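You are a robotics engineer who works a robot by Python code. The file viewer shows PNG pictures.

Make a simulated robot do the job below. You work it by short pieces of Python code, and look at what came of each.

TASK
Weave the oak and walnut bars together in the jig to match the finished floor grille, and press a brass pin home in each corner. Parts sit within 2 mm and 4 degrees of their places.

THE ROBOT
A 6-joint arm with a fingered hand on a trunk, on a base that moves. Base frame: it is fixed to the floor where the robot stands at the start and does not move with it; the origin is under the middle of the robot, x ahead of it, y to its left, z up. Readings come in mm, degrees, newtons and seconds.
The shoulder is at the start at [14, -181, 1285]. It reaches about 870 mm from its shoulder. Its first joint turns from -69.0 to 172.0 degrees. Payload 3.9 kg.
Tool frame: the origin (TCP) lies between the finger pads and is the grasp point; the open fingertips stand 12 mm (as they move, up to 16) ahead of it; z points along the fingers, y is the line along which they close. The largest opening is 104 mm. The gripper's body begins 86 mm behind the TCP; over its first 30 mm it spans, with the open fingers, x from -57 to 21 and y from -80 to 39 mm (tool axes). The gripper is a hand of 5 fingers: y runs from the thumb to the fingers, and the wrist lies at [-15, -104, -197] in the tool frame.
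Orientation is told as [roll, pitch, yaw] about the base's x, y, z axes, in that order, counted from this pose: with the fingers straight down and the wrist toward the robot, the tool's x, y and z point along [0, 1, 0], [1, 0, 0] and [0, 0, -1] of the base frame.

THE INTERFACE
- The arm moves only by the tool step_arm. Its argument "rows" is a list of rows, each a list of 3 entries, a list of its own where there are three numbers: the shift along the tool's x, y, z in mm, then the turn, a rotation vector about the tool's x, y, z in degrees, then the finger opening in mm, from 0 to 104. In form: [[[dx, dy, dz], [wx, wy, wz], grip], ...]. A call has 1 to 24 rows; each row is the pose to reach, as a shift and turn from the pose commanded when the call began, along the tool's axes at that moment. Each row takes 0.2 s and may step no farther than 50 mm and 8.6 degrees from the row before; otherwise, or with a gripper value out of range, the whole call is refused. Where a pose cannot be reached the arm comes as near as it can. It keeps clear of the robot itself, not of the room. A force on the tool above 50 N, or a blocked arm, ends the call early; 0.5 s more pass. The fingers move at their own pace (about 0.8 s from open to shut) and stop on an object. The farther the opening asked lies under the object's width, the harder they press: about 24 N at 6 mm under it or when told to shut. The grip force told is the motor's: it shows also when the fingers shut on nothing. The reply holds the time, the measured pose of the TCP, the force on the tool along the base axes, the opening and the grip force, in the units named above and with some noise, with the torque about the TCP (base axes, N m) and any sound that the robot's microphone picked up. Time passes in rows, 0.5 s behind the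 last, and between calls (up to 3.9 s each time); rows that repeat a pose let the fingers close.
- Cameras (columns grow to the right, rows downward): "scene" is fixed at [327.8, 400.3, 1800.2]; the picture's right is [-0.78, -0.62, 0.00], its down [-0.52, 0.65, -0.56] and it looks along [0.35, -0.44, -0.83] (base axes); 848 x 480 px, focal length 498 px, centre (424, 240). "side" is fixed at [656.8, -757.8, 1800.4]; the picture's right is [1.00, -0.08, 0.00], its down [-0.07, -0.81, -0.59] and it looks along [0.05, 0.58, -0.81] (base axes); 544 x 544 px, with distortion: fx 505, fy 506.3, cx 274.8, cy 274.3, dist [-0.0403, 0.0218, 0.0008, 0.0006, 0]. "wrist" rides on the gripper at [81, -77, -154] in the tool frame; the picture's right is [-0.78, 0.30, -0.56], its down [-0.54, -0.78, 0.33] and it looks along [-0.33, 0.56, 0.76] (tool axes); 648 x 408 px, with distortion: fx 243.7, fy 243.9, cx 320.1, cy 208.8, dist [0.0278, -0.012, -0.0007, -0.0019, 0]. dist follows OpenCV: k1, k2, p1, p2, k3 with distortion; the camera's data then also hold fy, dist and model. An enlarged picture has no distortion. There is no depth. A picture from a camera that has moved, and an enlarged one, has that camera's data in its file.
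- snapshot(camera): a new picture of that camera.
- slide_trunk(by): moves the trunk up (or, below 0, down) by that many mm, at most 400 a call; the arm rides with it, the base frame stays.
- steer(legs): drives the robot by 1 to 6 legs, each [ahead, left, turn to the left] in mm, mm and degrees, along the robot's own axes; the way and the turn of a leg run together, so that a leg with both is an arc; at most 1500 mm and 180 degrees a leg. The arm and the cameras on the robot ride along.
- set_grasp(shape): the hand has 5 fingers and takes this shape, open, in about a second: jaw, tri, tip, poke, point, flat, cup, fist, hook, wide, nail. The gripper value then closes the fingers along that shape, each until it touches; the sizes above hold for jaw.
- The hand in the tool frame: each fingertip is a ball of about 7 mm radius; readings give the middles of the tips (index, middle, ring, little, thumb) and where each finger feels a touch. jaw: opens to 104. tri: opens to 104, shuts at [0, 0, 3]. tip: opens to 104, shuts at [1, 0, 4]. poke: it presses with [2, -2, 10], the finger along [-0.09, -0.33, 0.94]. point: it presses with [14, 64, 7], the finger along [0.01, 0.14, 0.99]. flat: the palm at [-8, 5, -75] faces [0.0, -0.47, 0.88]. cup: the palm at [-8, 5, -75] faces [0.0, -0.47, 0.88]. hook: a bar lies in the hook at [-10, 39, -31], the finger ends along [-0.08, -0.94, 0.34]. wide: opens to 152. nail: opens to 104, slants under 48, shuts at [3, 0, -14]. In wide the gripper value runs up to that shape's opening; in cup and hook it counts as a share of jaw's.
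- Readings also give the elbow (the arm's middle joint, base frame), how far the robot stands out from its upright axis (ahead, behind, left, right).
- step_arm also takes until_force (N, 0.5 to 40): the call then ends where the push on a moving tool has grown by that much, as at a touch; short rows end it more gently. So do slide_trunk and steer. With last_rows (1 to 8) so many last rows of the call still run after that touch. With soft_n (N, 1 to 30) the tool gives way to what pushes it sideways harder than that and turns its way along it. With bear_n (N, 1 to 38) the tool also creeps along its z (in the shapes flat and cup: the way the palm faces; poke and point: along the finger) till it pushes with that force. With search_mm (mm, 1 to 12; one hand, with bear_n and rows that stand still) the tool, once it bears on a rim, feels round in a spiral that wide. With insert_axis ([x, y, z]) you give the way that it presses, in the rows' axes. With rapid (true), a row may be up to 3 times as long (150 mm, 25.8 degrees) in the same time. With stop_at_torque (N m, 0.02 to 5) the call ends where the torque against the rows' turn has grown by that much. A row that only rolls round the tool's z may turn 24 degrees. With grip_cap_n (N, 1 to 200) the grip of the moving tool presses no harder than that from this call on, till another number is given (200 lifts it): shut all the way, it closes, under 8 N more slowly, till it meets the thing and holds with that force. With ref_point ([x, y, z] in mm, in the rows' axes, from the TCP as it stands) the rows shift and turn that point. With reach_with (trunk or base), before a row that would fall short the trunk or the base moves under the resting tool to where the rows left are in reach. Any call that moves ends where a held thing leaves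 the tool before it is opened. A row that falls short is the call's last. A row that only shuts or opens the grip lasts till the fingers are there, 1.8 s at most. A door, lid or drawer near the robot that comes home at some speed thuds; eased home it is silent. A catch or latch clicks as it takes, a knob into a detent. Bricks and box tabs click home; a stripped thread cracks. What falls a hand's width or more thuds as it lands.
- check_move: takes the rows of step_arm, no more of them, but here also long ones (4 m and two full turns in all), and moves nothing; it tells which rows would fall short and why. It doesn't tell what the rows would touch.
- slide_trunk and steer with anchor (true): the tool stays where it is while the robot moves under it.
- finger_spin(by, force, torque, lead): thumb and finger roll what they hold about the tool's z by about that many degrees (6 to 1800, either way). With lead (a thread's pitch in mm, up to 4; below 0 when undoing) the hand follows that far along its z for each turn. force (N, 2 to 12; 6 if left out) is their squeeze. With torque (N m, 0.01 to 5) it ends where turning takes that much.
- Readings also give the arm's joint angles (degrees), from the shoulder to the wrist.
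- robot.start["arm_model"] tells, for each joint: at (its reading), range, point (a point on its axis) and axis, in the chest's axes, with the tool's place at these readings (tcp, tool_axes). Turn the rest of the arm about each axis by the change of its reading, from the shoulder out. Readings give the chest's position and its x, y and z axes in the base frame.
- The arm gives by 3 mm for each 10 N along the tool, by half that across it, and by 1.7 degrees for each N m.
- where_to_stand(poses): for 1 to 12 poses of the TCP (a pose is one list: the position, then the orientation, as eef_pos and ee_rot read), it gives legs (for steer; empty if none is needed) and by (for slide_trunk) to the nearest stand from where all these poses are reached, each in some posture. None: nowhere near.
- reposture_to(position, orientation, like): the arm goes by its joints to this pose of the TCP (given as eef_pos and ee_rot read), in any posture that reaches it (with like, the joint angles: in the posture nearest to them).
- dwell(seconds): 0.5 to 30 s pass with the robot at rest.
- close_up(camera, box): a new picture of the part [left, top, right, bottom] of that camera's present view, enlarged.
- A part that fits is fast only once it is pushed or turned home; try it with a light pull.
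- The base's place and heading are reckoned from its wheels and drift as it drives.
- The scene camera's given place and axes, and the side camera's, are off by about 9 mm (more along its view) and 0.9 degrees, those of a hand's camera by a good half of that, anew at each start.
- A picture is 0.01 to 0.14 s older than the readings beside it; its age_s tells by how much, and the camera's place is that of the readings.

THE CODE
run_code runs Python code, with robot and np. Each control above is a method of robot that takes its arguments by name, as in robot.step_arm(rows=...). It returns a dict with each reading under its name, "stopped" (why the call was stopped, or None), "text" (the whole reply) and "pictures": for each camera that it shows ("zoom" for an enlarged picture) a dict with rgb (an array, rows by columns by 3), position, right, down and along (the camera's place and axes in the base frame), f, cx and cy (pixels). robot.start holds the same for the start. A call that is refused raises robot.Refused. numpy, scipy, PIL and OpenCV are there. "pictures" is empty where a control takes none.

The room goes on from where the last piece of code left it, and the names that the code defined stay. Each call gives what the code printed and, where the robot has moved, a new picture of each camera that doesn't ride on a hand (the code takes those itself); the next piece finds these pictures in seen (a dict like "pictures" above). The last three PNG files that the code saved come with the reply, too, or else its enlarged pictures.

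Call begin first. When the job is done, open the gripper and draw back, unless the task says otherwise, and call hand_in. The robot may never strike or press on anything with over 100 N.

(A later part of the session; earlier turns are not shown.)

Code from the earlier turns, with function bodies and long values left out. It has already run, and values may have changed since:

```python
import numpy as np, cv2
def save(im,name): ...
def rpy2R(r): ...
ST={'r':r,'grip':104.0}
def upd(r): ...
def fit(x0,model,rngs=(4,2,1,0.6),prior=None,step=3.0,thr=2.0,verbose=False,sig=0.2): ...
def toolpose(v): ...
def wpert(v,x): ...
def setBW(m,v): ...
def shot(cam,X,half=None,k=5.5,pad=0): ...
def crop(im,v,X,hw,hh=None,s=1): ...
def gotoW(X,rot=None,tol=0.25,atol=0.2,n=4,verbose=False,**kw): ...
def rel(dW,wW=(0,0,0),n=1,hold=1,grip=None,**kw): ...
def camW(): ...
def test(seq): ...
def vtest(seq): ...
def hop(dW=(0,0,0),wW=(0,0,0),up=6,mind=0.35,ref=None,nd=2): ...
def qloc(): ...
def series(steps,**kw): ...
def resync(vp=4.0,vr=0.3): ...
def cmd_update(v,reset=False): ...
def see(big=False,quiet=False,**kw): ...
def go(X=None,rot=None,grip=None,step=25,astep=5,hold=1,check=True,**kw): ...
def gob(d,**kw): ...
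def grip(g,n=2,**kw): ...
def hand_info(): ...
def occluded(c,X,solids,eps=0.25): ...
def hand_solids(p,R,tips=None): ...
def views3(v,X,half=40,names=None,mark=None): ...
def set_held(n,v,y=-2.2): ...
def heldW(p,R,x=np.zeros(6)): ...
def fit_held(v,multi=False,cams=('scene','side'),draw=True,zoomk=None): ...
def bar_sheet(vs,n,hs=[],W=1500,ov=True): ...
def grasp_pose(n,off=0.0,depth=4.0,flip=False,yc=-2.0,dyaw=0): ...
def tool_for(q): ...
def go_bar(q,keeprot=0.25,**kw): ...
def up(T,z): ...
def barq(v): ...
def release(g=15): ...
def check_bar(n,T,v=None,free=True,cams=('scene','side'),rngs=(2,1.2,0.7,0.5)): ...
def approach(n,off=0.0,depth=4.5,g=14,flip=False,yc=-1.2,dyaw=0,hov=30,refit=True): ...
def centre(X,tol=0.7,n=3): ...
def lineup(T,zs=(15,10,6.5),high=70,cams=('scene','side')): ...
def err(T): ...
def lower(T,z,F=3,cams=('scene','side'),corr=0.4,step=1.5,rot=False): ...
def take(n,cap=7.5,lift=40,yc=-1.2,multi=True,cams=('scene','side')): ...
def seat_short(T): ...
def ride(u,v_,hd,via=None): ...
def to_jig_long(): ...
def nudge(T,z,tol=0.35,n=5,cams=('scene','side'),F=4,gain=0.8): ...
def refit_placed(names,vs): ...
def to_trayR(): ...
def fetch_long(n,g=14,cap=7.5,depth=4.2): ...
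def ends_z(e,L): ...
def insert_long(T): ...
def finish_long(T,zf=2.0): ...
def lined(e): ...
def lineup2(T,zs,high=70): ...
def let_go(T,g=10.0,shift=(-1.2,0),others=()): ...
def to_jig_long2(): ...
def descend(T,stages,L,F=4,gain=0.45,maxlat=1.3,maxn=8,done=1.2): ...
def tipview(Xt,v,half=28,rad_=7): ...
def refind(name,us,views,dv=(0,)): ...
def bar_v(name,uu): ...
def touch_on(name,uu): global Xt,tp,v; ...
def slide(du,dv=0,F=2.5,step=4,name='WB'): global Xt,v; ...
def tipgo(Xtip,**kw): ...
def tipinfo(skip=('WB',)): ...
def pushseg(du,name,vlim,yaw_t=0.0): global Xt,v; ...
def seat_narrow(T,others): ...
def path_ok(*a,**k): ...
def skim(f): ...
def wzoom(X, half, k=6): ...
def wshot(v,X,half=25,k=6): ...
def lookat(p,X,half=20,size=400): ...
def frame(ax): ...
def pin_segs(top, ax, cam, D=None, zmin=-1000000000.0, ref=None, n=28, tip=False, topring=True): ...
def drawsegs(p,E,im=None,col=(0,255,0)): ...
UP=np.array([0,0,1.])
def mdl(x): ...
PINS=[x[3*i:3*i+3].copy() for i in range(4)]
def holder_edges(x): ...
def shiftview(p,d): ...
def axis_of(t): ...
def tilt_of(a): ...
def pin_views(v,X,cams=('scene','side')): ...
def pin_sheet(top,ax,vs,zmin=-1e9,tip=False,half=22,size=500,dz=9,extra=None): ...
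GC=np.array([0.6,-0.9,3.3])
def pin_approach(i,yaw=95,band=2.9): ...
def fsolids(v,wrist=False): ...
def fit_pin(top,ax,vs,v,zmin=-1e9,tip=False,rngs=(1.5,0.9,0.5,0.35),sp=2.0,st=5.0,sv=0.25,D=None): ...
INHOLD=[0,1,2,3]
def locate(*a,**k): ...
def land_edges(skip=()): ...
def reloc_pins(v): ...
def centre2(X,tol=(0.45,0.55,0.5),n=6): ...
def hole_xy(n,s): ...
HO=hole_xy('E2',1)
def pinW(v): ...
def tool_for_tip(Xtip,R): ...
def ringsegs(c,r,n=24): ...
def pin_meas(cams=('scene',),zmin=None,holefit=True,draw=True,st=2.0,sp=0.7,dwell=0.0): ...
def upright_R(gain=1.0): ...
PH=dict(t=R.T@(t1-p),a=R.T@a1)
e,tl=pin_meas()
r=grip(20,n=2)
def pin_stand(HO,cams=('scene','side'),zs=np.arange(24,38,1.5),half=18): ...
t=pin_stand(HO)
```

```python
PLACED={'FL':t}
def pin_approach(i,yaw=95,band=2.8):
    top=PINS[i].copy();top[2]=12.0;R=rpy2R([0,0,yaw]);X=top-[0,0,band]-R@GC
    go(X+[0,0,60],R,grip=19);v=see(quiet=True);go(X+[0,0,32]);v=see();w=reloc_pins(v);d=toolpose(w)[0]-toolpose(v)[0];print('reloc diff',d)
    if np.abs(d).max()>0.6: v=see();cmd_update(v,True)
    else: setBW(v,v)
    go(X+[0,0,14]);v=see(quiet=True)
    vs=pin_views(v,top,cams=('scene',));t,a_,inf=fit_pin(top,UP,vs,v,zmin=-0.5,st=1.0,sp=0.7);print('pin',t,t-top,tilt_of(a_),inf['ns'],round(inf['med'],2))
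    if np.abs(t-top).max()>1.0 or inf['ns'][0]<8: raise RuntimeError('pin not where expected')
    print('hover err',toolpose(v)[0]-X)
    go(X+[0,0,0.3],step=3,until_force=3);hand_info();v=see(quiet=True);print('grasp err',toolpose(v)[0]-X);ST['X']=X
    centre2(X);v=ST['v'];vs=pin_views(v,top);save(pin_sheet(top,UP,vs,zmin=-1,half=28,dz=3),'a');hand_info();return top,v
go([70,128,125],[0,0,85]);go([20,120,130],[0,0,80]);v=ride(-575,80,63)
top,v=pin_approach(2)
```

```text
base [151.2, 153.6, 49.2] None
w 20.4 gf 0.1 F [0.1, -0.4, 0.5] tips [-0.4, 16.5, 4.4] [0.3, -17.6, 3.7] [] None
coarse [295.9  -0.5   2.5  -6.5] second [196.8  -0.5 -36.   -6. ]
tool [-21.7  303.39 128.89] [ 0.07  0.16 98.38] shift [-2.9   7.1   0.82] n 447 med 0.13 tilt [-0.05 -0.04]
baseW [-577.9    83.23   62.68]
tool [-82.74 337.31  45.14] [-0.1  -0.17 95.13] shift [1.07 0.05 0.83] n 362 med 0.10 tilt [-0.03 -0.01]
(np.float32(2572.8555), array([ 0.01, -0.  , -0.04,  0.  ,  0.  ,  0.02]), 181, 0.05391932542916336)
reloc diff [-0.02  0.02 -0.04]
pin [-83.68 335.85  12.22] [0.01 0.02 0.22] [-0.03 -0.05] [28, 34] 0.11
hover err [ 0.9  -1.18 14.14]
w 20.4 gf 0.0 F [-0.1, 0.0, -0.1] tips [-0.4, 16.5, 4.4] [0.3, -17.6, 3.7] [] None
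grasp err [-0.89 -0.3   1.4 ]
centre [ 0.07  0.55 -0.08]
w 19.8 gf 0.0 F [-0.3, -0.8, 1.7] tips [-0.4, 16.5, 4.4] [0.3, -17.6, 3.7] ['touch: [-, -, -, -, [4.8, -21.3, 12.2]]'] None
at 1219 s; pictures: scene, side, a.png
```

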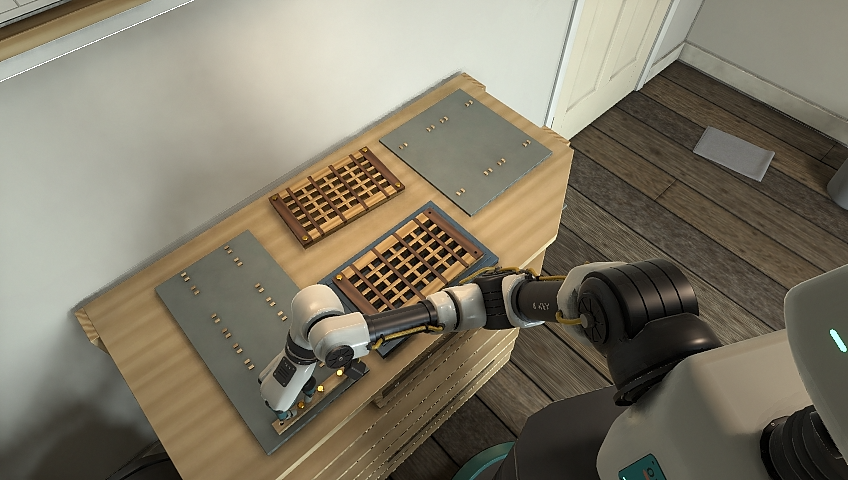

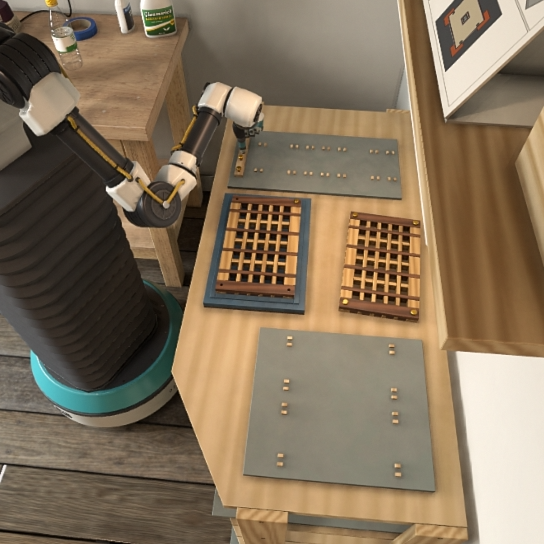

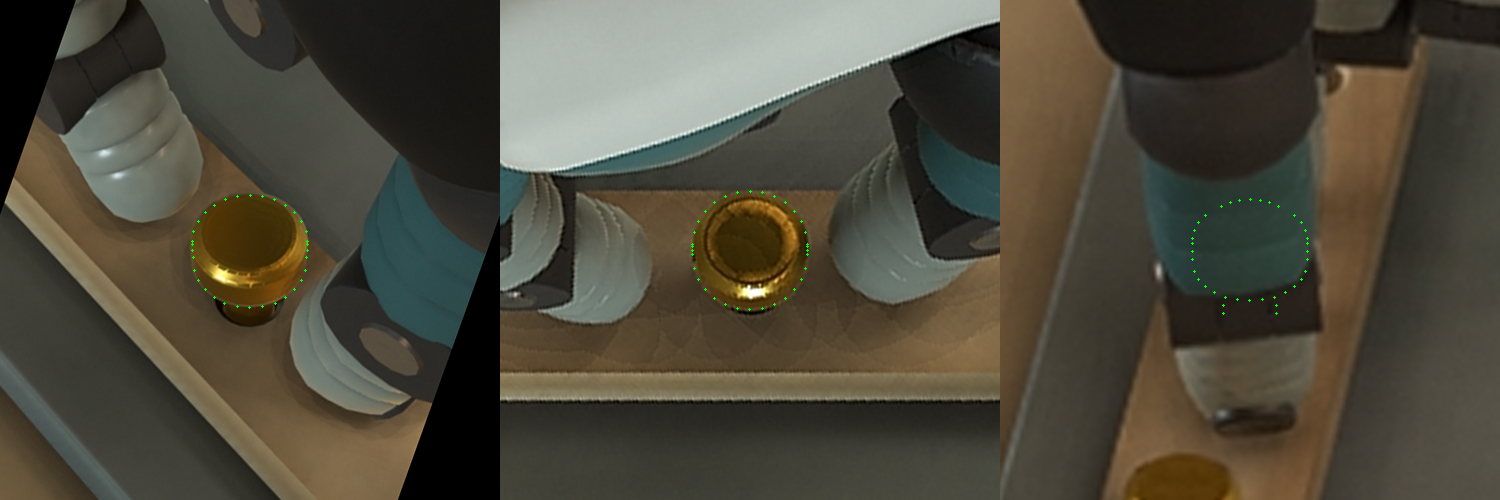

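```python
X=ST['X']+[0,-0.3,0.35];centre2(X,tol=(0.5,0.45,0.4));hand_info()
def pin_take(i,top):
    global PH
    r=grip(0,n=2,grip_cap_n=6);hand_info();upd(robot.dwell(seconds=2));hand_info()
    INHOLD.remove(i);v=see(quiet=True);vs=pin_views(v,top,('scene',))
    t,a_,inf=fit_pin(top,UP,vs,v,zmin=-0.5,st=3,sp=0.6);print(t-top,tilt_of(a_),inf['ns'])
    p,R=toolpose(v);PH=dict(t=R.T@(t-p),a=R.T@UP)
    r=gob((0,0,14),step=2.5);hand_info();r=gob((0,0,26),step=6);hand_info();upd(robot.dwell(seconds=1.5))
    v=see(quiet=True);p,R=toolpose(v);t,a_,tipW=pinW(v);vs=pin_views(v,t-[0,0,9],('scene',))
    t1,a1,inf=fit_pin(t,a_,vs,v,tip=True,st=4,sp=0.7);PH=dict(t=R.T@(t1-p),a=R.T@a1);print(PH,tilt_of(a1),inf['ns'],round(inf['med'],2))
    save(pin_sheet(t1,a1,inf['vs'],half=20,dz=9,tip=True,size=600),'a')
pin_take(2,top)
```

```text
centre [-0.36  0.48  0.47]
centre [ 0.07 -0.98 -0.63]
centre [-0.08  0.35  0.44]
centre [ 1.02  0.19 -0.03]
centre [-0.72  0.11  0.43]
centre [-0.17  0.73 -0.44]
w 20.4 gf 0.1 F [-0.5, 0.9, 0.6] tips [0.2, 15.5, 4.0] [0.3, -16.7, 2.1] ['touch: [[2.3, 18.3, 12.2], -, -, -, -]'] None
w 6.6 gf 5.7 F [0.7, 0.7, 1.1] tips [1.1, 9.7, 3.5] [-0.2, -13.3, 2.1] ['touch: [[1.4, 6.1, 5.9], -, -, -, [1.4, -6.8, 3.6]]'] None
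w 6.6 gf 5.7 F [0.6, 0.0, 1.8] tips [1.1, 9.7, 3.5] [-0.2, -13.3, 2.1] ['touch: [[0.6, 5.7, 5.7], -, -, -, [1.5, -6.6, 3.4]]'] None
[-0.15 -0.01 -0.12] [ 0.3  -0.12] [13, 13]
w 6.1 gf 5.9 F [0.3, 0.3, -0.3] tips [1.0, 9.8, 4.8] [-0.2, -13.3, 2.1] ['touch: [[0.6, 6.3, 3.5], -, -, -, [1.0, -6.7, 3.3]]'] None
w 6.1 gf 5.9 F [0.7, 0.1, -0.7] tips [1.0, 9.8, 4.8] [-0.2, -13.3, 2.1] ['touch: [[-0.6, 6.2, 3.9], -, -, -, [1.1, -6.5, 3.5]]'] None
{'t': array([ 0.51, -1.17,  1.03]), 'a': array([ 0.  ,  0.03, -1.  ])} [-0.34  1.34] [25, 20] 0.1
at 1238 s; pictures: scene, side, a.png
```

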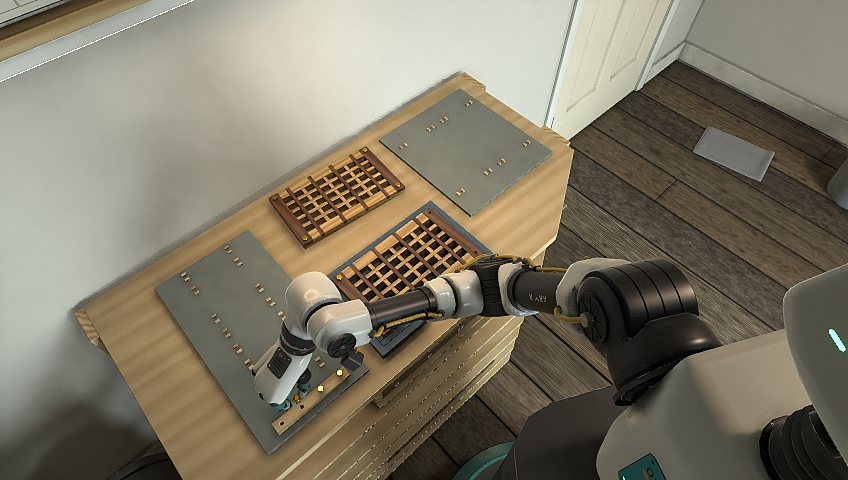

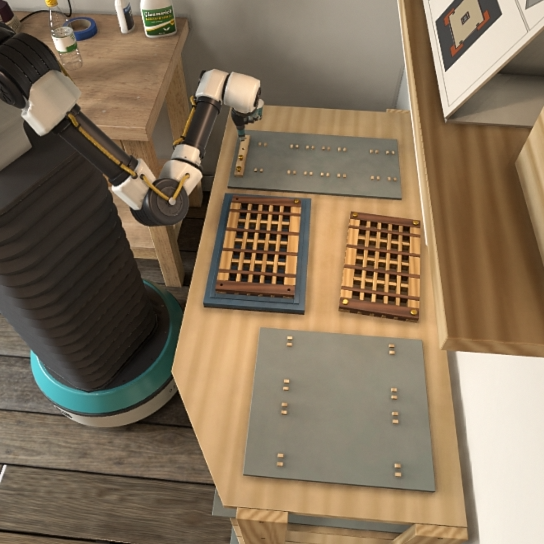

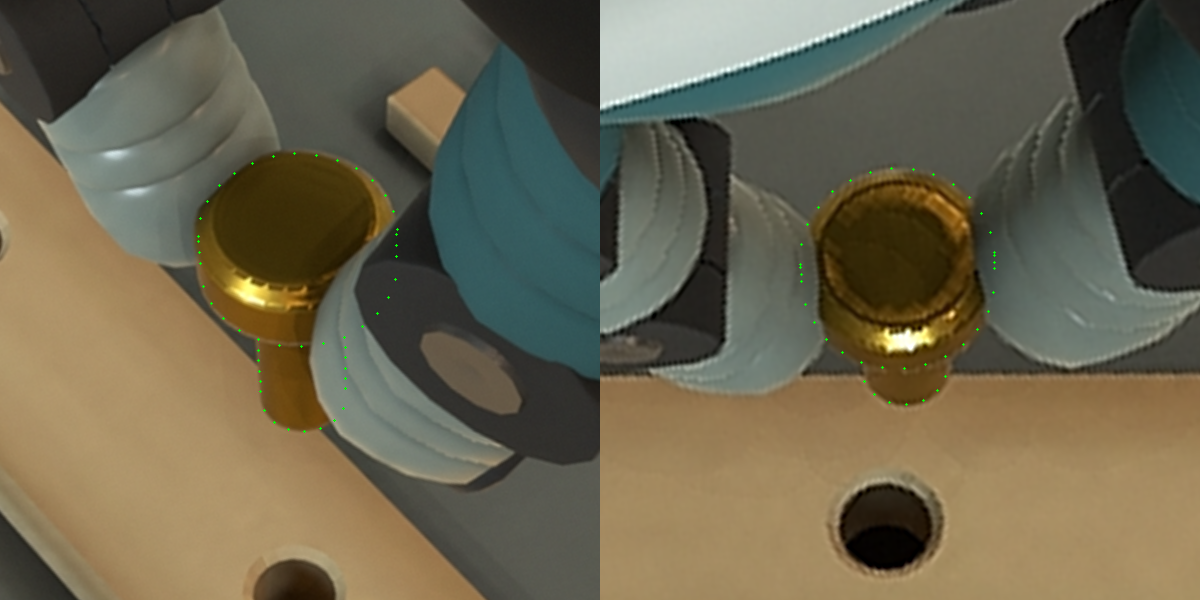

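```python
def fit_hole(HO0,vs,v,so_extra=[]):
    x,inf=fit(HO0[:2].copy(),lambda x:[(p_,ringsegs(np.r_[x,HO0[2]],3.25),fsolids(v,p_['cam']=='wrist')+so_extra) for p_ in vs],(1.2,0.7,0.4),prior=lambda x:(x-HO0[:2])/0.8,sig=0.12)
    print('hole',x,x-HO0[:2],[len(m[0]) for m in inf['MS']],round(inf['med'],2));return np.r_[x,HO0[2]]
def pin_lineup(yaw):
    global HO
    RI=rpy2R([0,0,yaw])
    go(tool_for_tip(HO+[0,0,55],RI),RI);go(tool_for_tip(HO+[0,0,18],RI),RI);upd(robot.dwell(seconds=1));v=see();hand_info()
    t,a_,tipW=pinW(v);vs=pin_views(v,HO+[0,0,5]);HO=fit_hole(HO,vs,v,[('c',t-a_*2,t-a_*3,7.0),('c',t-a_*3,tipW+a_*2.5,3.9)])
    go(tool_for_tip(HO+[0,0,10],RI),RI);e,tl=pin_meas(st=3,sp=1.0)
    Rn=upright_R(0.9);go(tool_for_tip(HO+[0,0,6],Rn),Rn,step=3);e,tl=pin_meas(dwell=0.5)
    if np.abs(tl).max()>2.0: Rn=upright_R(0.9);go(tool_for_tip(HO+[0,0,6],Rn),Rn,step=3);e,tl=pin_meas(dwell=0.5)
    gob((-0.7*e[0],-0.7*e[1],2.5-e[2]),step=2,until_force=2.5);e,tl=pin_meas()
    for i in range(3):
        if np.hypot(e[0],e[1])<0.75: break
        gob((-0.7*e[0],-0.7*e[1],0.7*(2.5-e[2])),step=2,until_force=2.5);e,tl=pin_meas()
    return e,tl
go([-60,330,120]);go([0,290,130],[0,0,110],astep=4);v=ride(-575,80,30)
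HO=hole_xy('E1',1);print(HO);e,tl=pin_lineup(85)
```

```text
base [154.9, 151.8, 18.2] None
w 8.9 gf 6.2 F [0.4, 0.8, -0.6] tips [1.4, 9.8, 3.8] [0.9, -13.4, 3.1] ['touch: [[0.7, 4.8, 3.5], -, -, -, [1.1, -8.2, 2.8]]'] None
coarse [864.9   1.2   5.   11.5] second [580.9   1.5 -20.   10. ]
tool [ 24.13 -46.74 128.48] [ 0.02 -0.11 77.7 ] shift [ -3.56 -13.3   -0.99] n 3733 med 0.15 tilt [0.01 0.02]
baseW [-572.86   80.77   30.5 ]
[  73.14 -127.79   19.15]
tool [  73.81 -126.72   60.63] [-0.08 -0.19 85.09] shift [0.01 0.39 0.26] n 3136 med 0.17 tilt [-0.01  0.02]
w 7.5 gf 6.0 F [0.6, -0.9, -0.4] tips [1.9, 9.7, 4.3] [0.9, -13.2, 2.6] ['touch: [[1.2, 6.9, 3.8], -, -, -, [1.7, -7.2, 2.3]]'] None
hole [  73.25 -127.83] [ 0.11 -0.05] [24, 24, 0] 0.06
tip err [-0.32 -0.19 10.8 ] tilt [0.49 3.18] d [-0.22  0.11  0.68] [21, 20] 0.09 F [-0.6, 0.6, -0.4]
tip err [-1.14  0.22  5.82] tilt [0.66 0.38] d [-0.5   0.1  -0.12] [21, 23] 0.05 F [-0.6, 0.6, 0.1]
tip err [ 0.19 -0.23  3.24] tilt [0.91 1.32] d [ 0.2  -0.02  0.25] [22, 22] 0.09 F [0.1, 0.0, 0.2]
at 1252 s; pictures: scene, side, a.png
```

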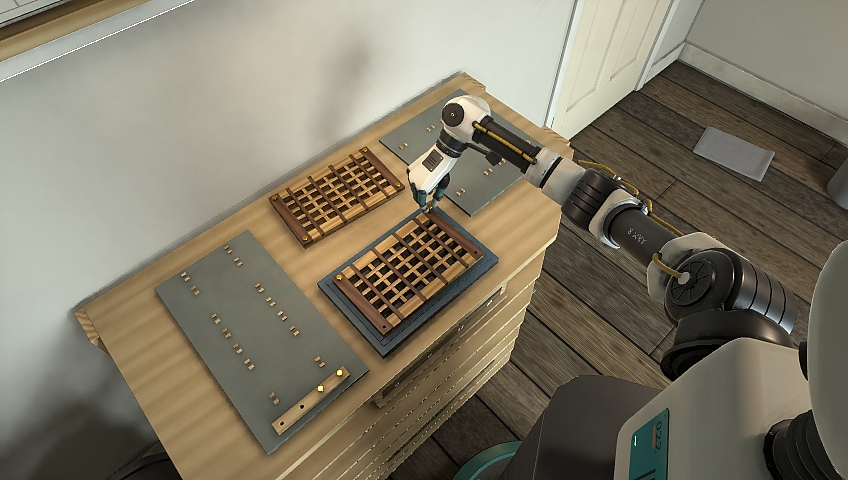

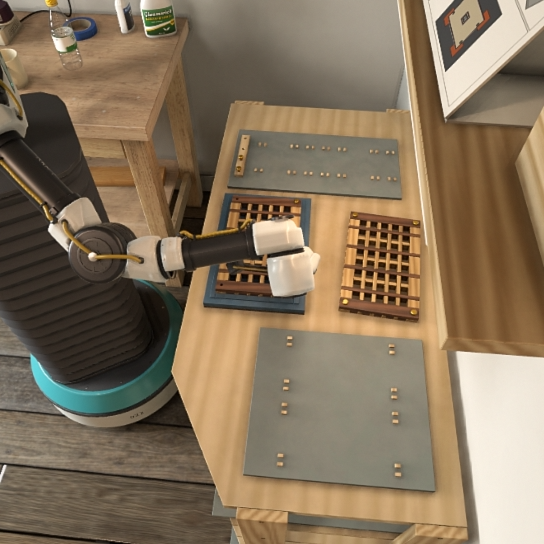

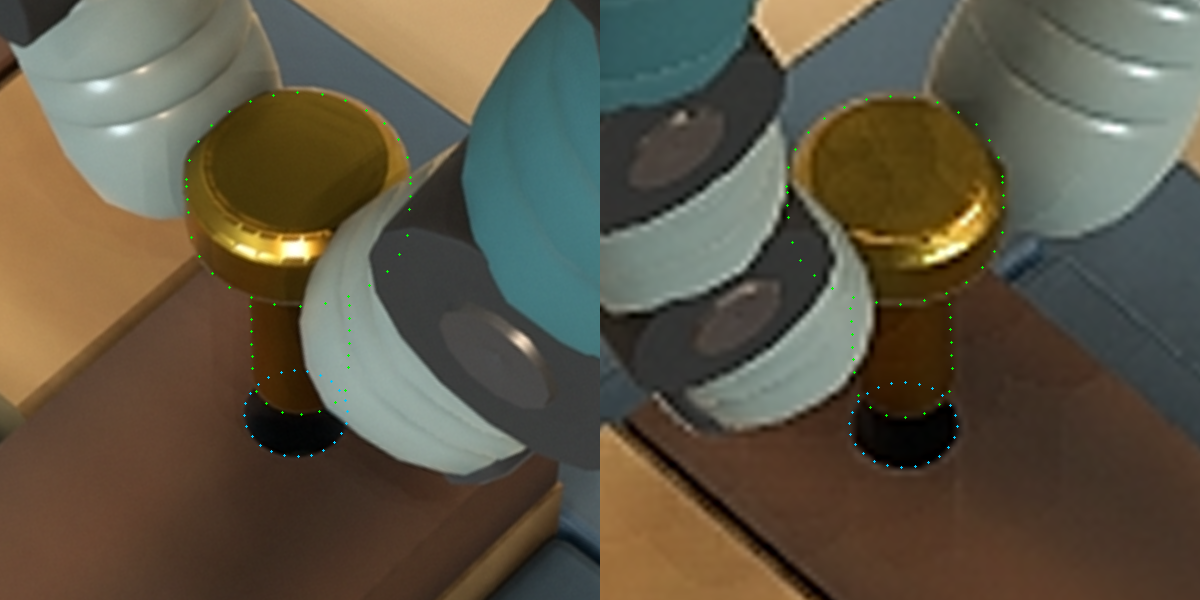

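```python
def pin_insert(key):
    e=ST['pe'];r=gob((-0.6*e[0],-0.6*e[1],-3.8-e[2]),step=1.0,until_force=2);hand_info();e,tl=pin_meas()
    if r['stopped'] or e[2]>-2.3 or np.abs(tl).max()>4: print('not in');return False
    r=gob((-0.5*e[0],-0.5*e[1],-8.2-e[2]),step=1.0,until_force=3);hand_info();e,tl=pin_meas()
    if e[2]>-6.5 or np.abs(tl).max()>4: print('not deep');return False
    r=grip(19,n=2);hand_info();gob((0,0,12),step=3);gob((0,0,25));PLACED[key]=pin_stand(HO);return True
pin_insert('FR')
```

```text
w 9.3 gf 5.9 F [0.4, -0.3, 0.5] tips [1.9, 9.7, 4.3] [0.9, -12.4, 2.2] ['touch: [[0.7, 4.7, 3.0], -, -, -, [0.1, -7.6, 3.0]]'] None
tip err [-0.65  0.39 -3.89] tilt [0.79 1.85] d [ 0.14  0.14 -0.05] [15, 13] 0.16 F [0.1, 0.3, 0.4]
w 9.3 gf 6.4 F [-0.4, 0.4, -0.6] tips [1.9, 9.7, 4.3] [0.9, -12.4, 2.2] ['touch: [[0.5, 5.3, 3.8], -, -, -, [0.0, -6.7, 3.3]]'] None
tip err [ 0.48 -0.43 -8.41] tilt [0.84 1.77] d [-0.2   0.09 -0.04] [10, 9] 0.09 F [-0.1, 1.1, -0.1]
w 16.3 gf 0.0 F [0.1, 0.2, 0.9] tips [2.0, 16.6, 4.4] [-0.6, -17.4, 3.1] [] None
pin top [  73.53 -128.24   28.39] over wood 9.25 tilt [ 0.07 -0.  ] [34, 34, 0] 0.07
at 1260 s; pictures: scene, side, a.png
```

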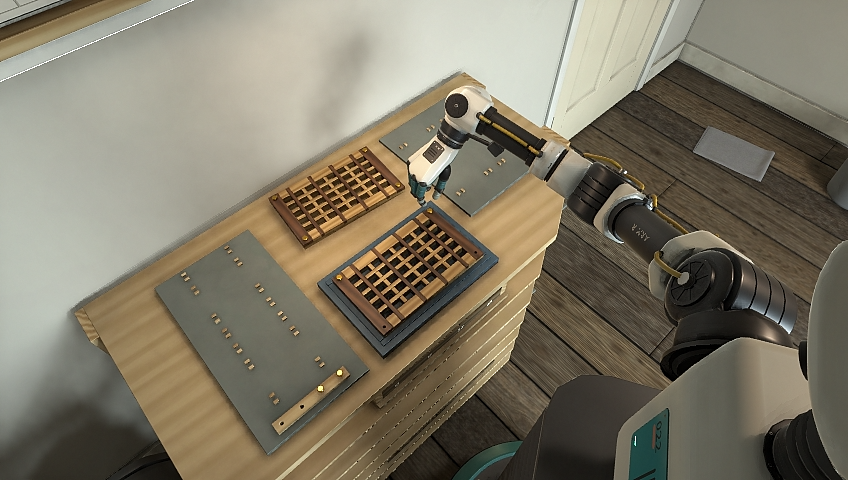

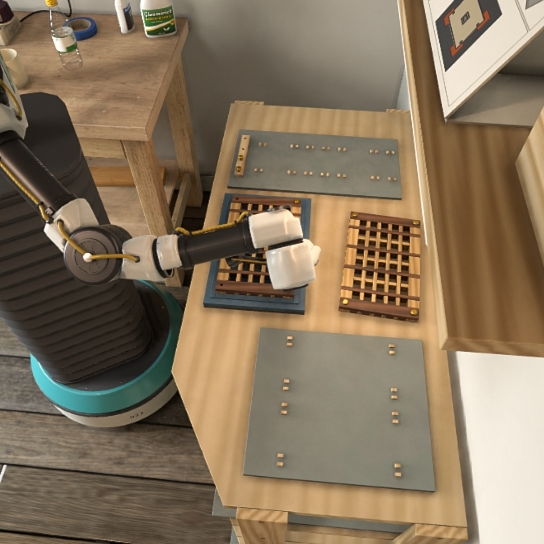

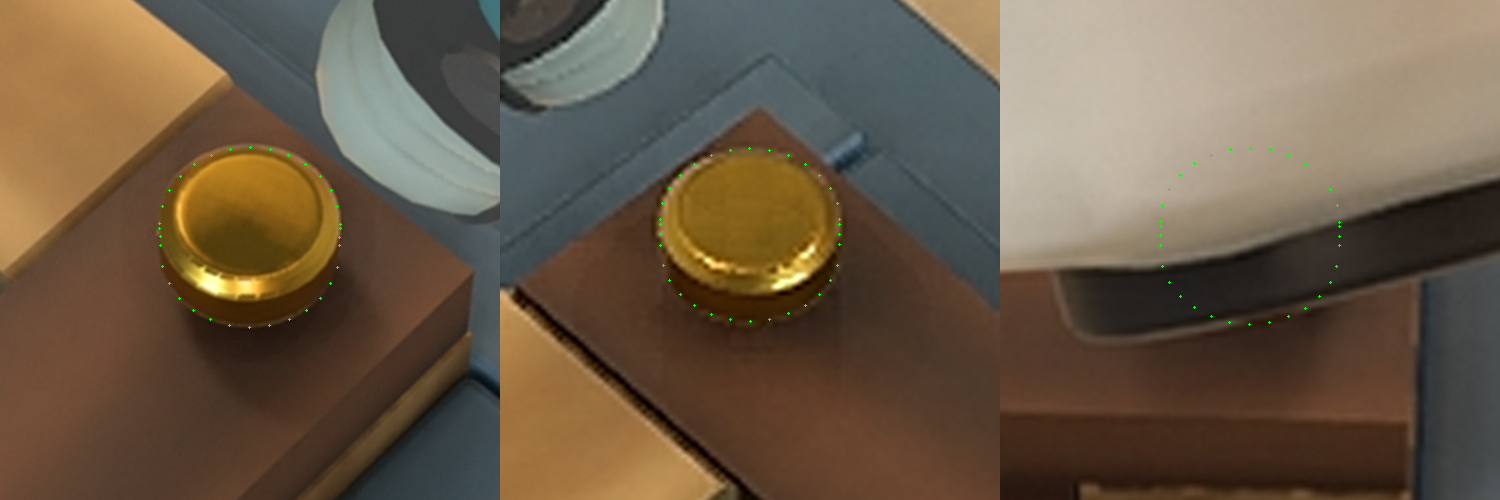

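```python
def centre2(X,tol=(0.5,0.8,0.55),n=6):
    for i in range(n):
        p=toolpose(ST['v'])[0];e=X-p
        if (np.abs(e)<tol).all(): break
        if np.linalg.norm(e)<0.9:
            gob((0,0,2.0),hold=0);gob(e*0.6-[0,0,2.0],until_force=3)
        else: gob(e*0.7,until_force=3)
        v=see(quiet=True);cmd_update(v,False);print('centre',toolpose(v)[0]-X)
go([70,-128,125],[0,0,85]);go([15,-60,130],[0,0,70],grip=30);v=ride(-575,80,59)
top,v=pin_approach(1,band=2.9)
```

```text
base [154.3, 156.4, 45.7] None
w 26.3 gf 0.0 F [-1.0, -0.5, -0.5] tips [-0.2, 22.2, 3.6] [-0.4, -23.1, 3.2] [] None
coarse [765.1  -1.2   1.5 -10.5] second [479.8  -1.  -34.  -10. ]
tool [ 11.73 236.27 130.01] [-0.08 -0.22 98.33] shift [-3.7  12.06 -0.66] n 1066 med 0.16 tilt [-0.08  0.01]
baseW [-574.65   84.58   59.23]
tool [-84.2  291.97  43.2 ] [-0.19  0.06 94.84] shift [-1.44 -0.32 -0.35] n 349 med 0.13 tilt [-0.06  0.  ]
(np.float32(1598.6973), array([ 0.12,  0.14, -0.41, -0.  ,  0.  , -0.01]), 134, 0.10568860930027851)
reloc diff [ 0.13  0.13 -0.41]
pin [-83.98 291.83  12.23] [-0.07  0.03  0.23] [ 0.01 -0.04] [26, 34] 0.08
hover err [-0.08 -0.51 14.26]
w 16.2 gf 0.0 F [1.3, 0.5, 0.6] tips [-0.2, 16.1, 4.2] [0.0, -17.6, 4.1] ['touch: [[2.7, 17.5, 12.5], -, -, -, -]'] None
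grasp err [-0.26 -0.5   0.21]
w 17.9 gf 0.1 F [-0.6, 0.5, 1.3] tips [-0.2, 16.1, 4.2] [-0.1, -16.8, 3.7] ['touch: [[3.4, 18.2, 13.3], -, -, -, [4.4, -20.8, 12.5]]'] None
at 1273 s; pictures: scene, side, a.png
```

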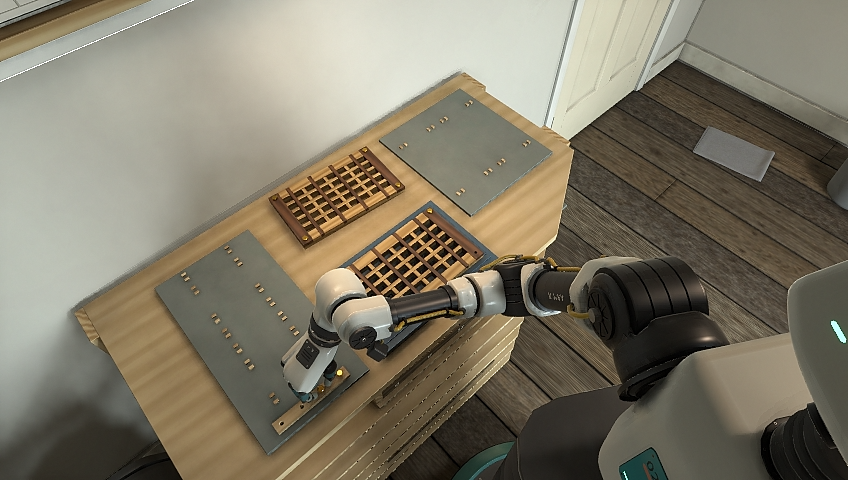

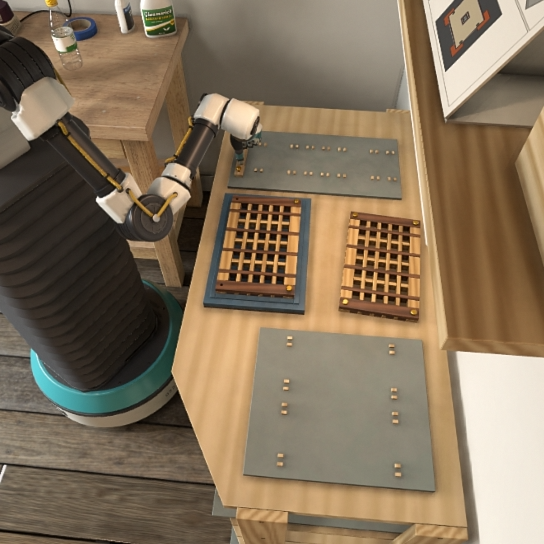

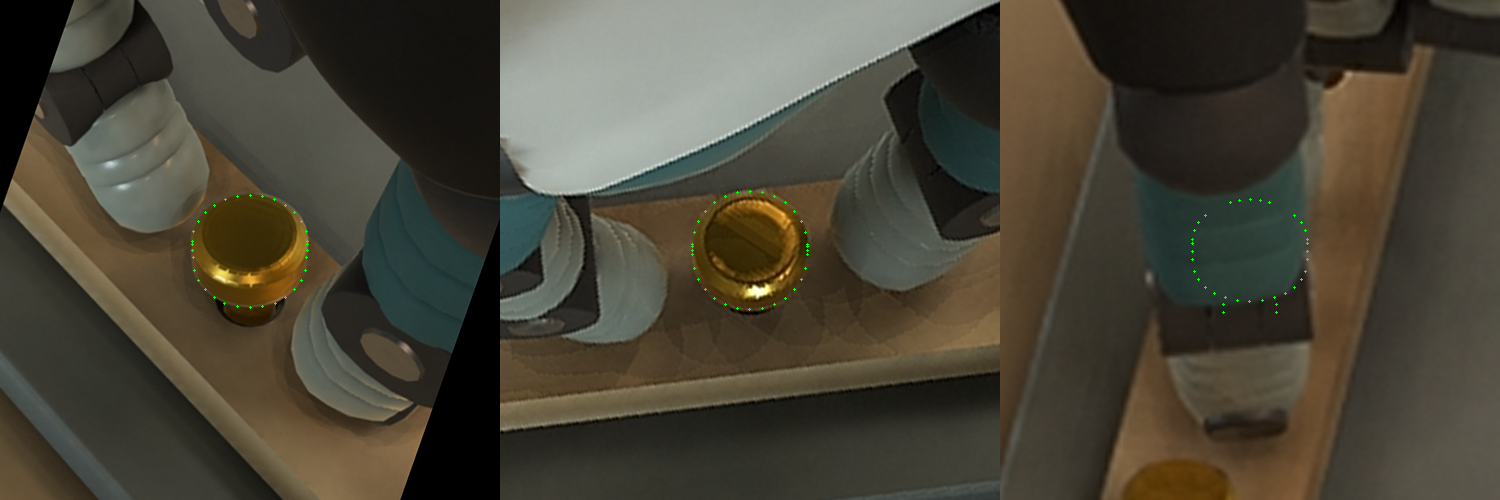

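```python
pin_take(1,top)
```

```text
w 6.7 gf 6.5 F [0.1, 1.8, 2.1] tips [0.7, 9.5, 3.9] [-0.1, -14.2, 3.6] ['touch: [[1.2, 5.5, 4.9], -, -, -, [1.2, -8.3, 2.8]]'] None
w 7.7 gf 6.4 F [0.6, 1.0, 1.6] tips [0.7, 9.5, 3.9] [0.2, -13.7, 3.4] ['touch: [[0.9, 5.6, 5.1], -, -, -, [1.0, -8.1, 1.2]]'] None
[-0.2  -0.08 -0.06] [0.19 0.01] [11, 16]
w 7.6 gf 5.8 F [0.8, -0.2, -0.4] tips [0.8, 10.3, 4.0] [0.2, -13.7, 3.4] ['touch: [[-0.2, 4.7, 4.1], -, -, -, [0.9, -8.2, 2.9]]'] None
w 7.7 gf 5.9 F [1.0, 0.1, -0.1] tips [0.8, 10.3, 4.0] [0.2, -13.7, 3.4] ['touch: [[-0.1, 5.2, 3.6], -, -, -, [1.2, -7.8, 2.7]]'] None
{'t': array([ 0.48, -1.57,  0.49]), 'a': array([ 0.01,  0.02, -1.  ])} [-0.84  1.01] [26, 22] 0.1
at 1282 s; pictures: scene, side, a.png
```

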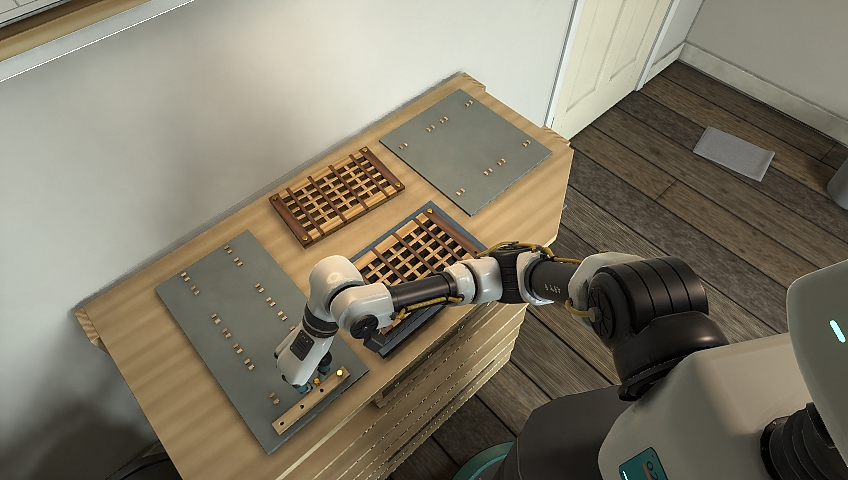

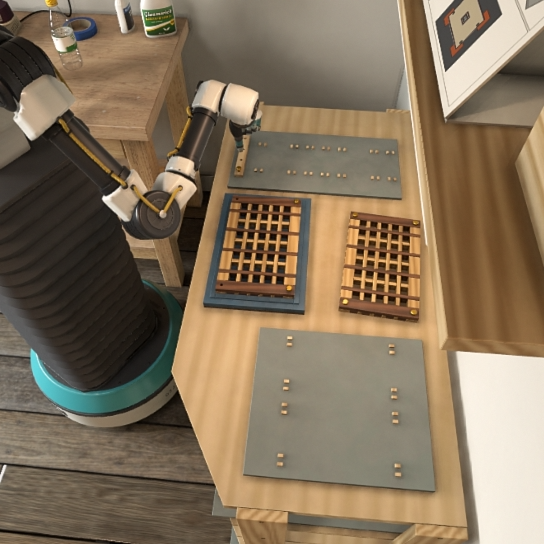

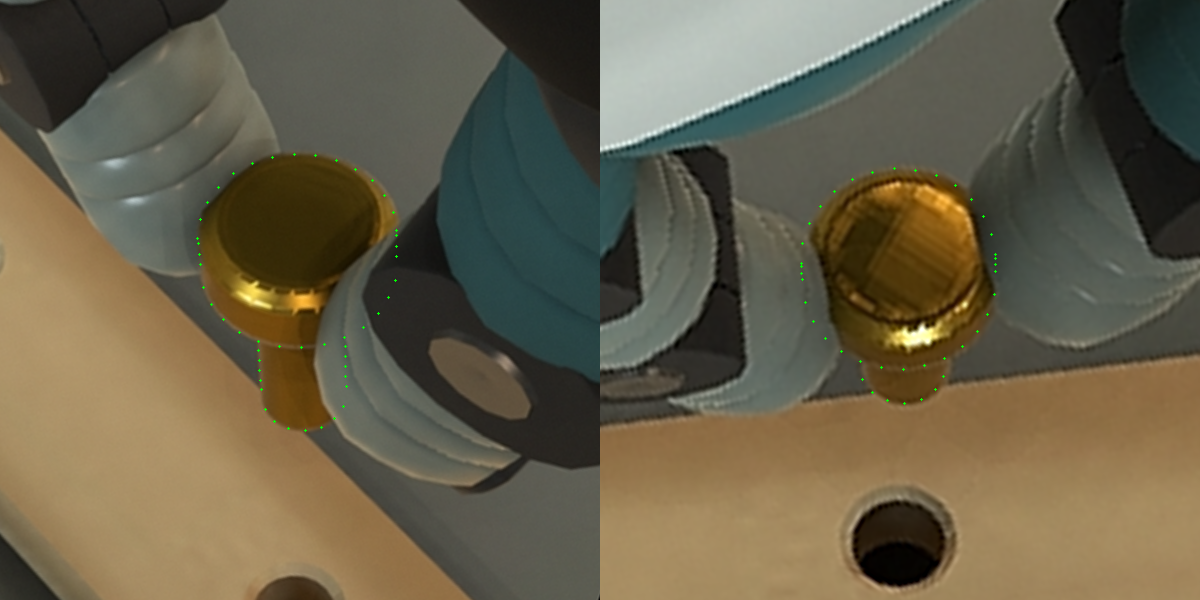

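```python
go([-75,292,120]);go([-40,290,125],[0,0,110],astep=4);v=ride(-575,80,40)
s_=shot('scene',np.array([[-95,-150,0],[95,150,20.],[-95,150,0],[95,-150,20]]),k=5);d_=shot('side',np.array([[-95,-150,0],[95,150,20.],[-95,150,0],[95,-150,20]]),k=5)
refit_placed(['E1','E2','L1','L2'],[v,s_,d_])
HO=hole_xy('E2',-1);print(HO);e,tl=pin_lineup(95)
```

```text
base [153.6, 144.9, 27.0] None
w 6.3 gf 6.4 F [0.6, 0.1, -0.2] tips [1.2, 11.2, 5.2] [0.2, -12.2, 2.0] ['touch: [[0.8, 6.7, 5.8], -, -, -, [0.7, -6.4, 3.2]]'] None
coarse [873.9   0.8   2.    4.5] second [598.1   1.  -24.    4. ]
tool [ -0.88  97.64 124.46] [ 0.12 -0.13 90.88] shift [-0.35 -5.63 -0.19] n 2431 med 0.15 tilt [0.13 0.12]
baseW [-573.4    75.1    39.68]
E1 [   0.23 -127.88    0.15   -0.01    0.      0.  ]
E2 [  0.62 128.09   0.1   -0.03   0.     0.  ]
L1 [ 73.53   0.13   0.28 -90.02   0.     0.  ]
L2 [-73.1   -0.05   0.29 -90.     0.     0.  ]
[-72.38 128.12  19.1 ]
tool [-73.28 130.21  58.99] [ 0.1  -0.21 95.06] shift [ 0.69 -1.2   0.03] n 1264 med 0.14 tilt [ 0.01 -0.  ]
w 5.5 gf 5.6 F [-0.8, -0.3, -0.3] tips [1.1, 9.9, 4.7] [0.5, -14.1, 3.1] ['touch: [[0.8, 5.2, 5.1], -, -, -, [1.6, -6.8, 3.2]]'] None
hole [-72.33 128.19] [0.05 0.07] [24, 24, 24] 0.11
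tip err [-0.47 -1.16 10.27] tilt [-0.82  3.84] d [-0.51  0.28  0.  ] [28, 20] 0.09 F [0.1, 0.1, 0.3]
tip err [1.01 0.03 6.67] tilt [-0.51  0.41] d [ 0.34 -0.2   0.07] [25, 17] 0.09 F [0.3, -0.1, 0.0]
tip err [1.13 0.21 2.54] tilt [-0.19 -0.49] d [ 0.1  -0.35 -0.  ] [25, 19] 0.16 F [0.6, 0.0, -0.2]
tip err [-0.1  0.2  3.1] tilt [-0.43 -0.36] d [-0.03  0.24 -0.01] [24, 15] 0.06 F [0.2, -0.3, 0.2]
at 1297 s; pictures: scene, side, a.png
```

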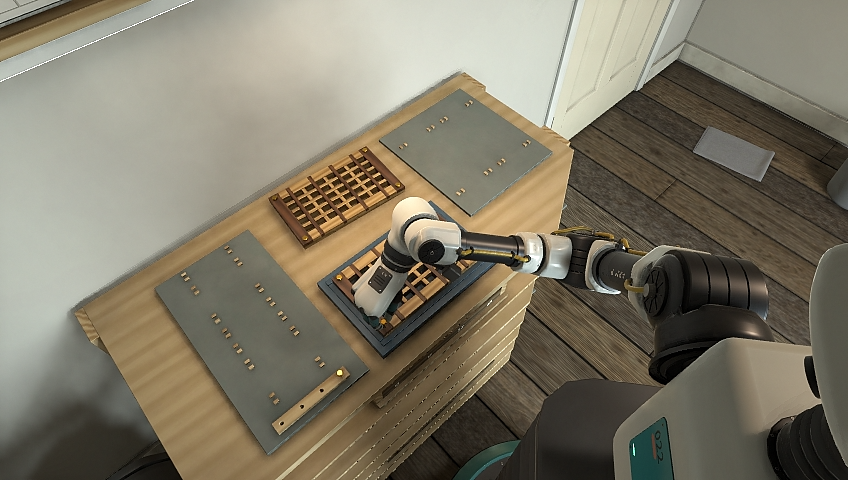

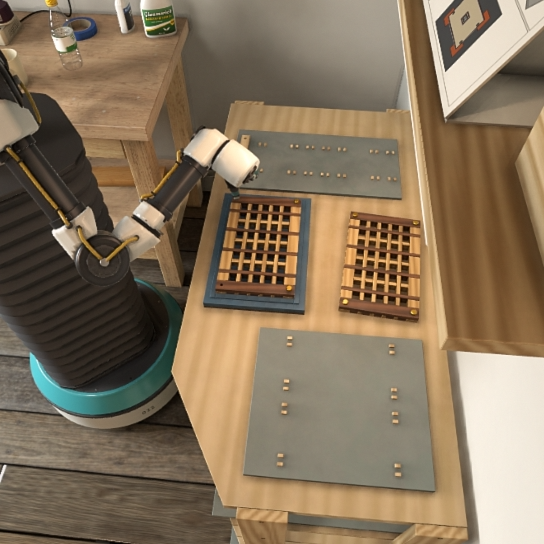

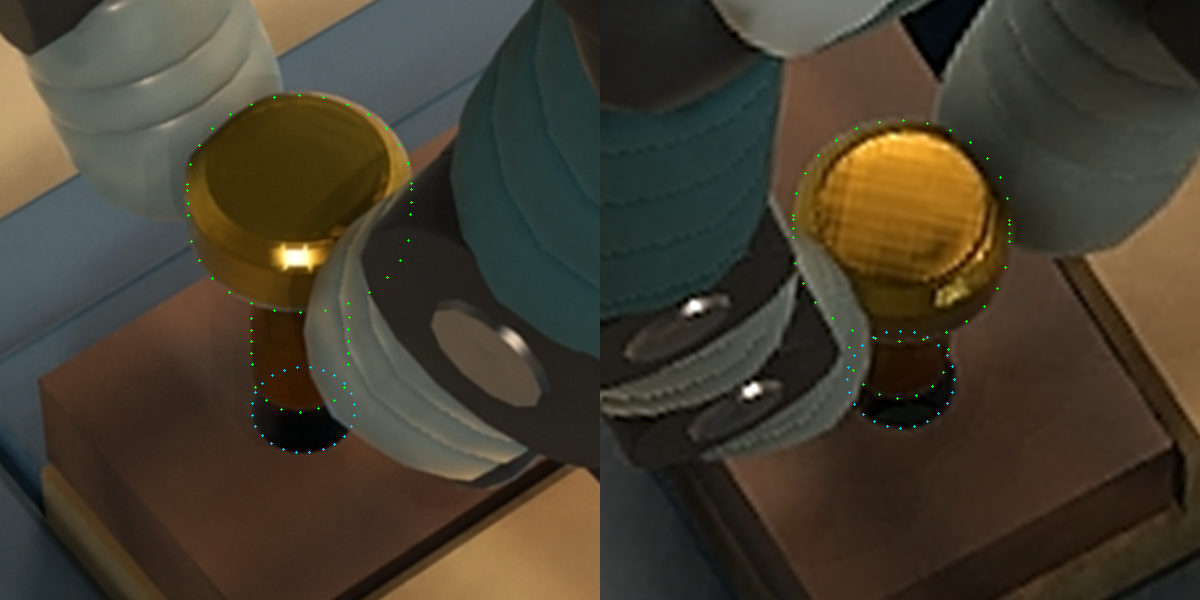

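```python
def pin_insert(key,bias=(0,0)):
    e=ST['pe'];r=gob((-0.6*e[0],-0.6*e[1],-3.8-e[2]),step=1.0,until_force=2);hand_info();e,tl=pin_meas()
    if r['stopped'] or e[2]>-2.3 or np.abs(tl).max()>4: print('not in');return False
    r=gob((0.6*(bias[0]-e[0]),0.6*(bias[1]-e[1]),-8.4-e[2]),step=1.0,until_force=3);hand_info();e,tl=pin_meas()
    if e[2]>-6.5 or np.abs(tl).max()>4: print('not deep');return False
    r=grip(19,n=2);hand_info();gob((0,0,12),step=3);gob((0,0,25));PLACED[key]=pin_stand(HO);return True
pin_insert('NL',bias=(-0.6,0))
```

```text
w 5.5 gf 6.3 F [-0.5, 0.1, 0.3] tips [1.4, 9.7, 4.8] [0.4, -12.3, 3.2] ['touch: [[0.6, 4.9, 5.2], -, -, -, [0.5, -7.2, 3.1]]'] None
tip err [-0.65  0.12 -4.41] tilt [-0.66 -0.34] d [ 0.    0.13 -0.05] [17, 7] 0.1 F [0.4, -0.9, 0.6]
w 5.5 gf 6.0 F [0.0, -0.4, -0.5] tips [1.4, 9.7, 4.8] [0.4, -12.3, 3.2] ['touch: [[-0.1, 5.0, 5.7], -, -, -, [0.9, -7.7, 3.5]]'] None
tip err [-0.3   0.62 -8.65] tilt [-0.74 -0.32] d [0.09 0.04 0.02] [14, 7] 0.08 F [0.4, -0.2, 0.2]
w 18.6 gf 0.0 F [-0.8, 0.3, 0.5] tips [0.4, 17.3, 4.7] [0.0, -16.5, 2.5] [] None
pin top [-73.05 127.91  28.58] over wood 9.48 tilt [0.08 0.15] [34, 33, 32] 0.13
at 1305 s; pictures: scene, side, a.png
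```

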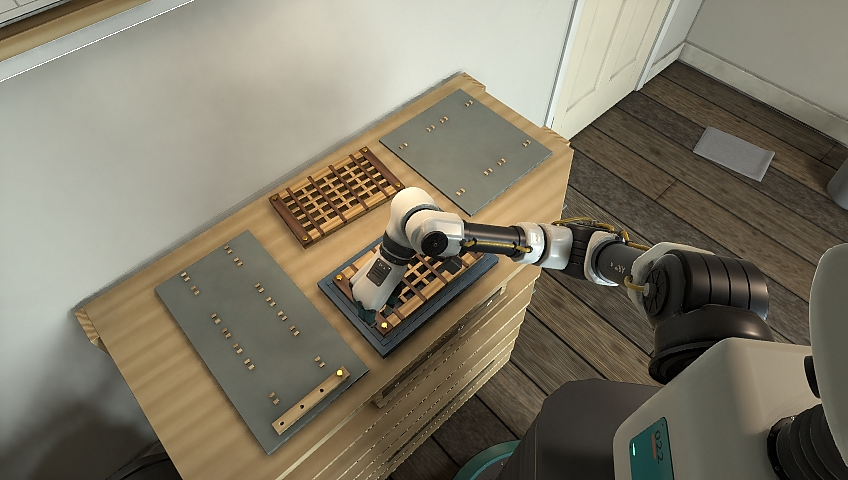

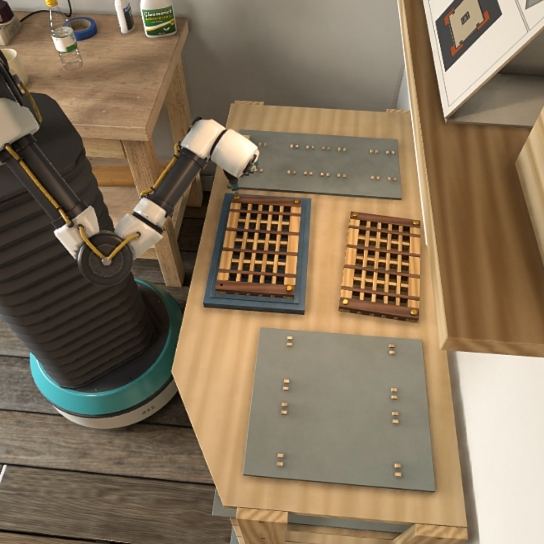

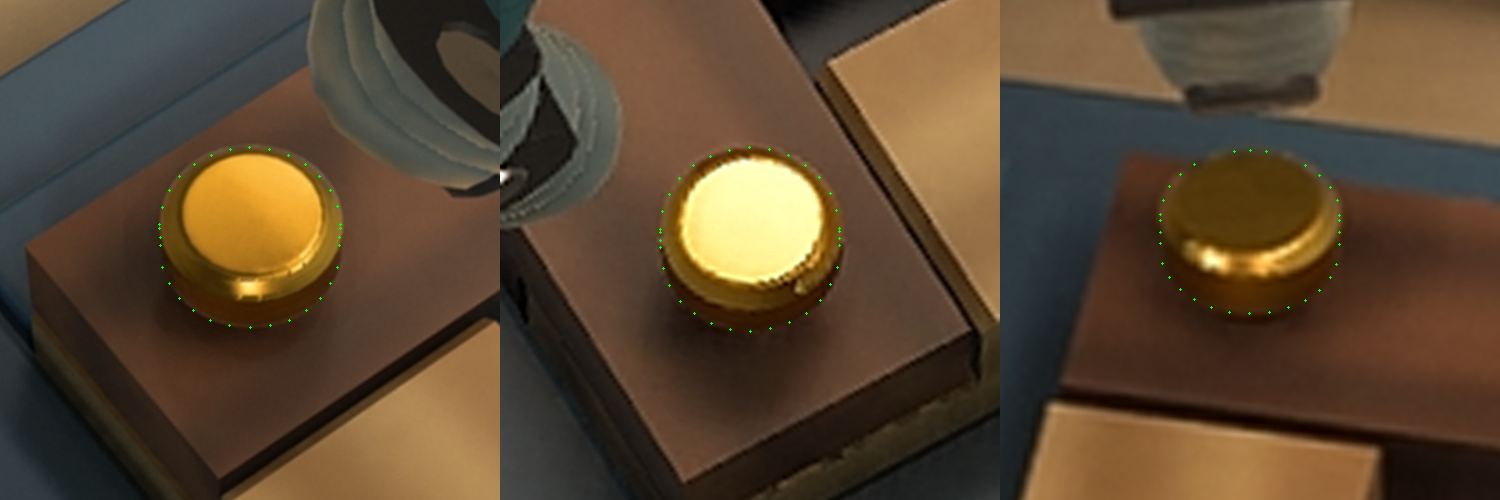

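```python
go([-70,128,125],[0,0,95]);go([-30,110,130],[0,0,85],grip=30);v=ride(-575,80,54)
top,v=pin_approach(0,band=2.8,yaw=100)
```

```text
base [150.3, 152.6, 40.9] None
w 27.8 gf 0.1 F [0.9, -0.2, -0.1] tips [0.1, 21.5, 4.0] [0.4, -23.2, 2.3] [] None
coarse [514.8  -0.5   0.5  -3. ] second [409.5  -0.5   0.   22. ]
tool [-57.26 246.97 129.23] [ 0.04 -0.04 99.12] shift [-0.94  3.87 -0.27] n 658 med 0.20 tilt [ 0.05 -0.05]
baseW [-577.26   82.32   54.02]
tool [-83.63 248.07  44.35] [  0.15  -0.05 100.1 ] shift [-0.65 -1.02  0.16] n 355 med 0.16 tilt [0.04 0.06]
(np.float32(1208.541), array([ 2.1 , -0.19,  0.1 ,  0.  , -0.  , -0.05]), 80, 0.02628187036858467)
reloc diff [ 2.18 -0.23  0.1 ]
tool [-83.61 248.01  44.41] [  0.16  -0.05 100.1 ] shift [-2.15  0.18 -0.14] n 355 med 0.16 tilt [0.04 0.06]
pin [-84.29 247.79  12.08] [-0.16 -0.    0.08] [0.03 0.01] [24, 34] 0.04
hover err [-0.01  0.08 13.71]
w 16.6 gf 0.1 F [0.2, 0.0, 0.7] tips [1.5, 15.9, 3.7] [0.1, -16.5, 2.6] [] None
grasp err [ 0.47 -0.02  0.53]
w 16.6 gf 0.1 F [-0.2, 0.5, 0.9] tips [1.5, 15.9, 3.7] [0.1, -16.5, 2.6] [] None
at 1316 s; pictures: scene, side, a.png
```

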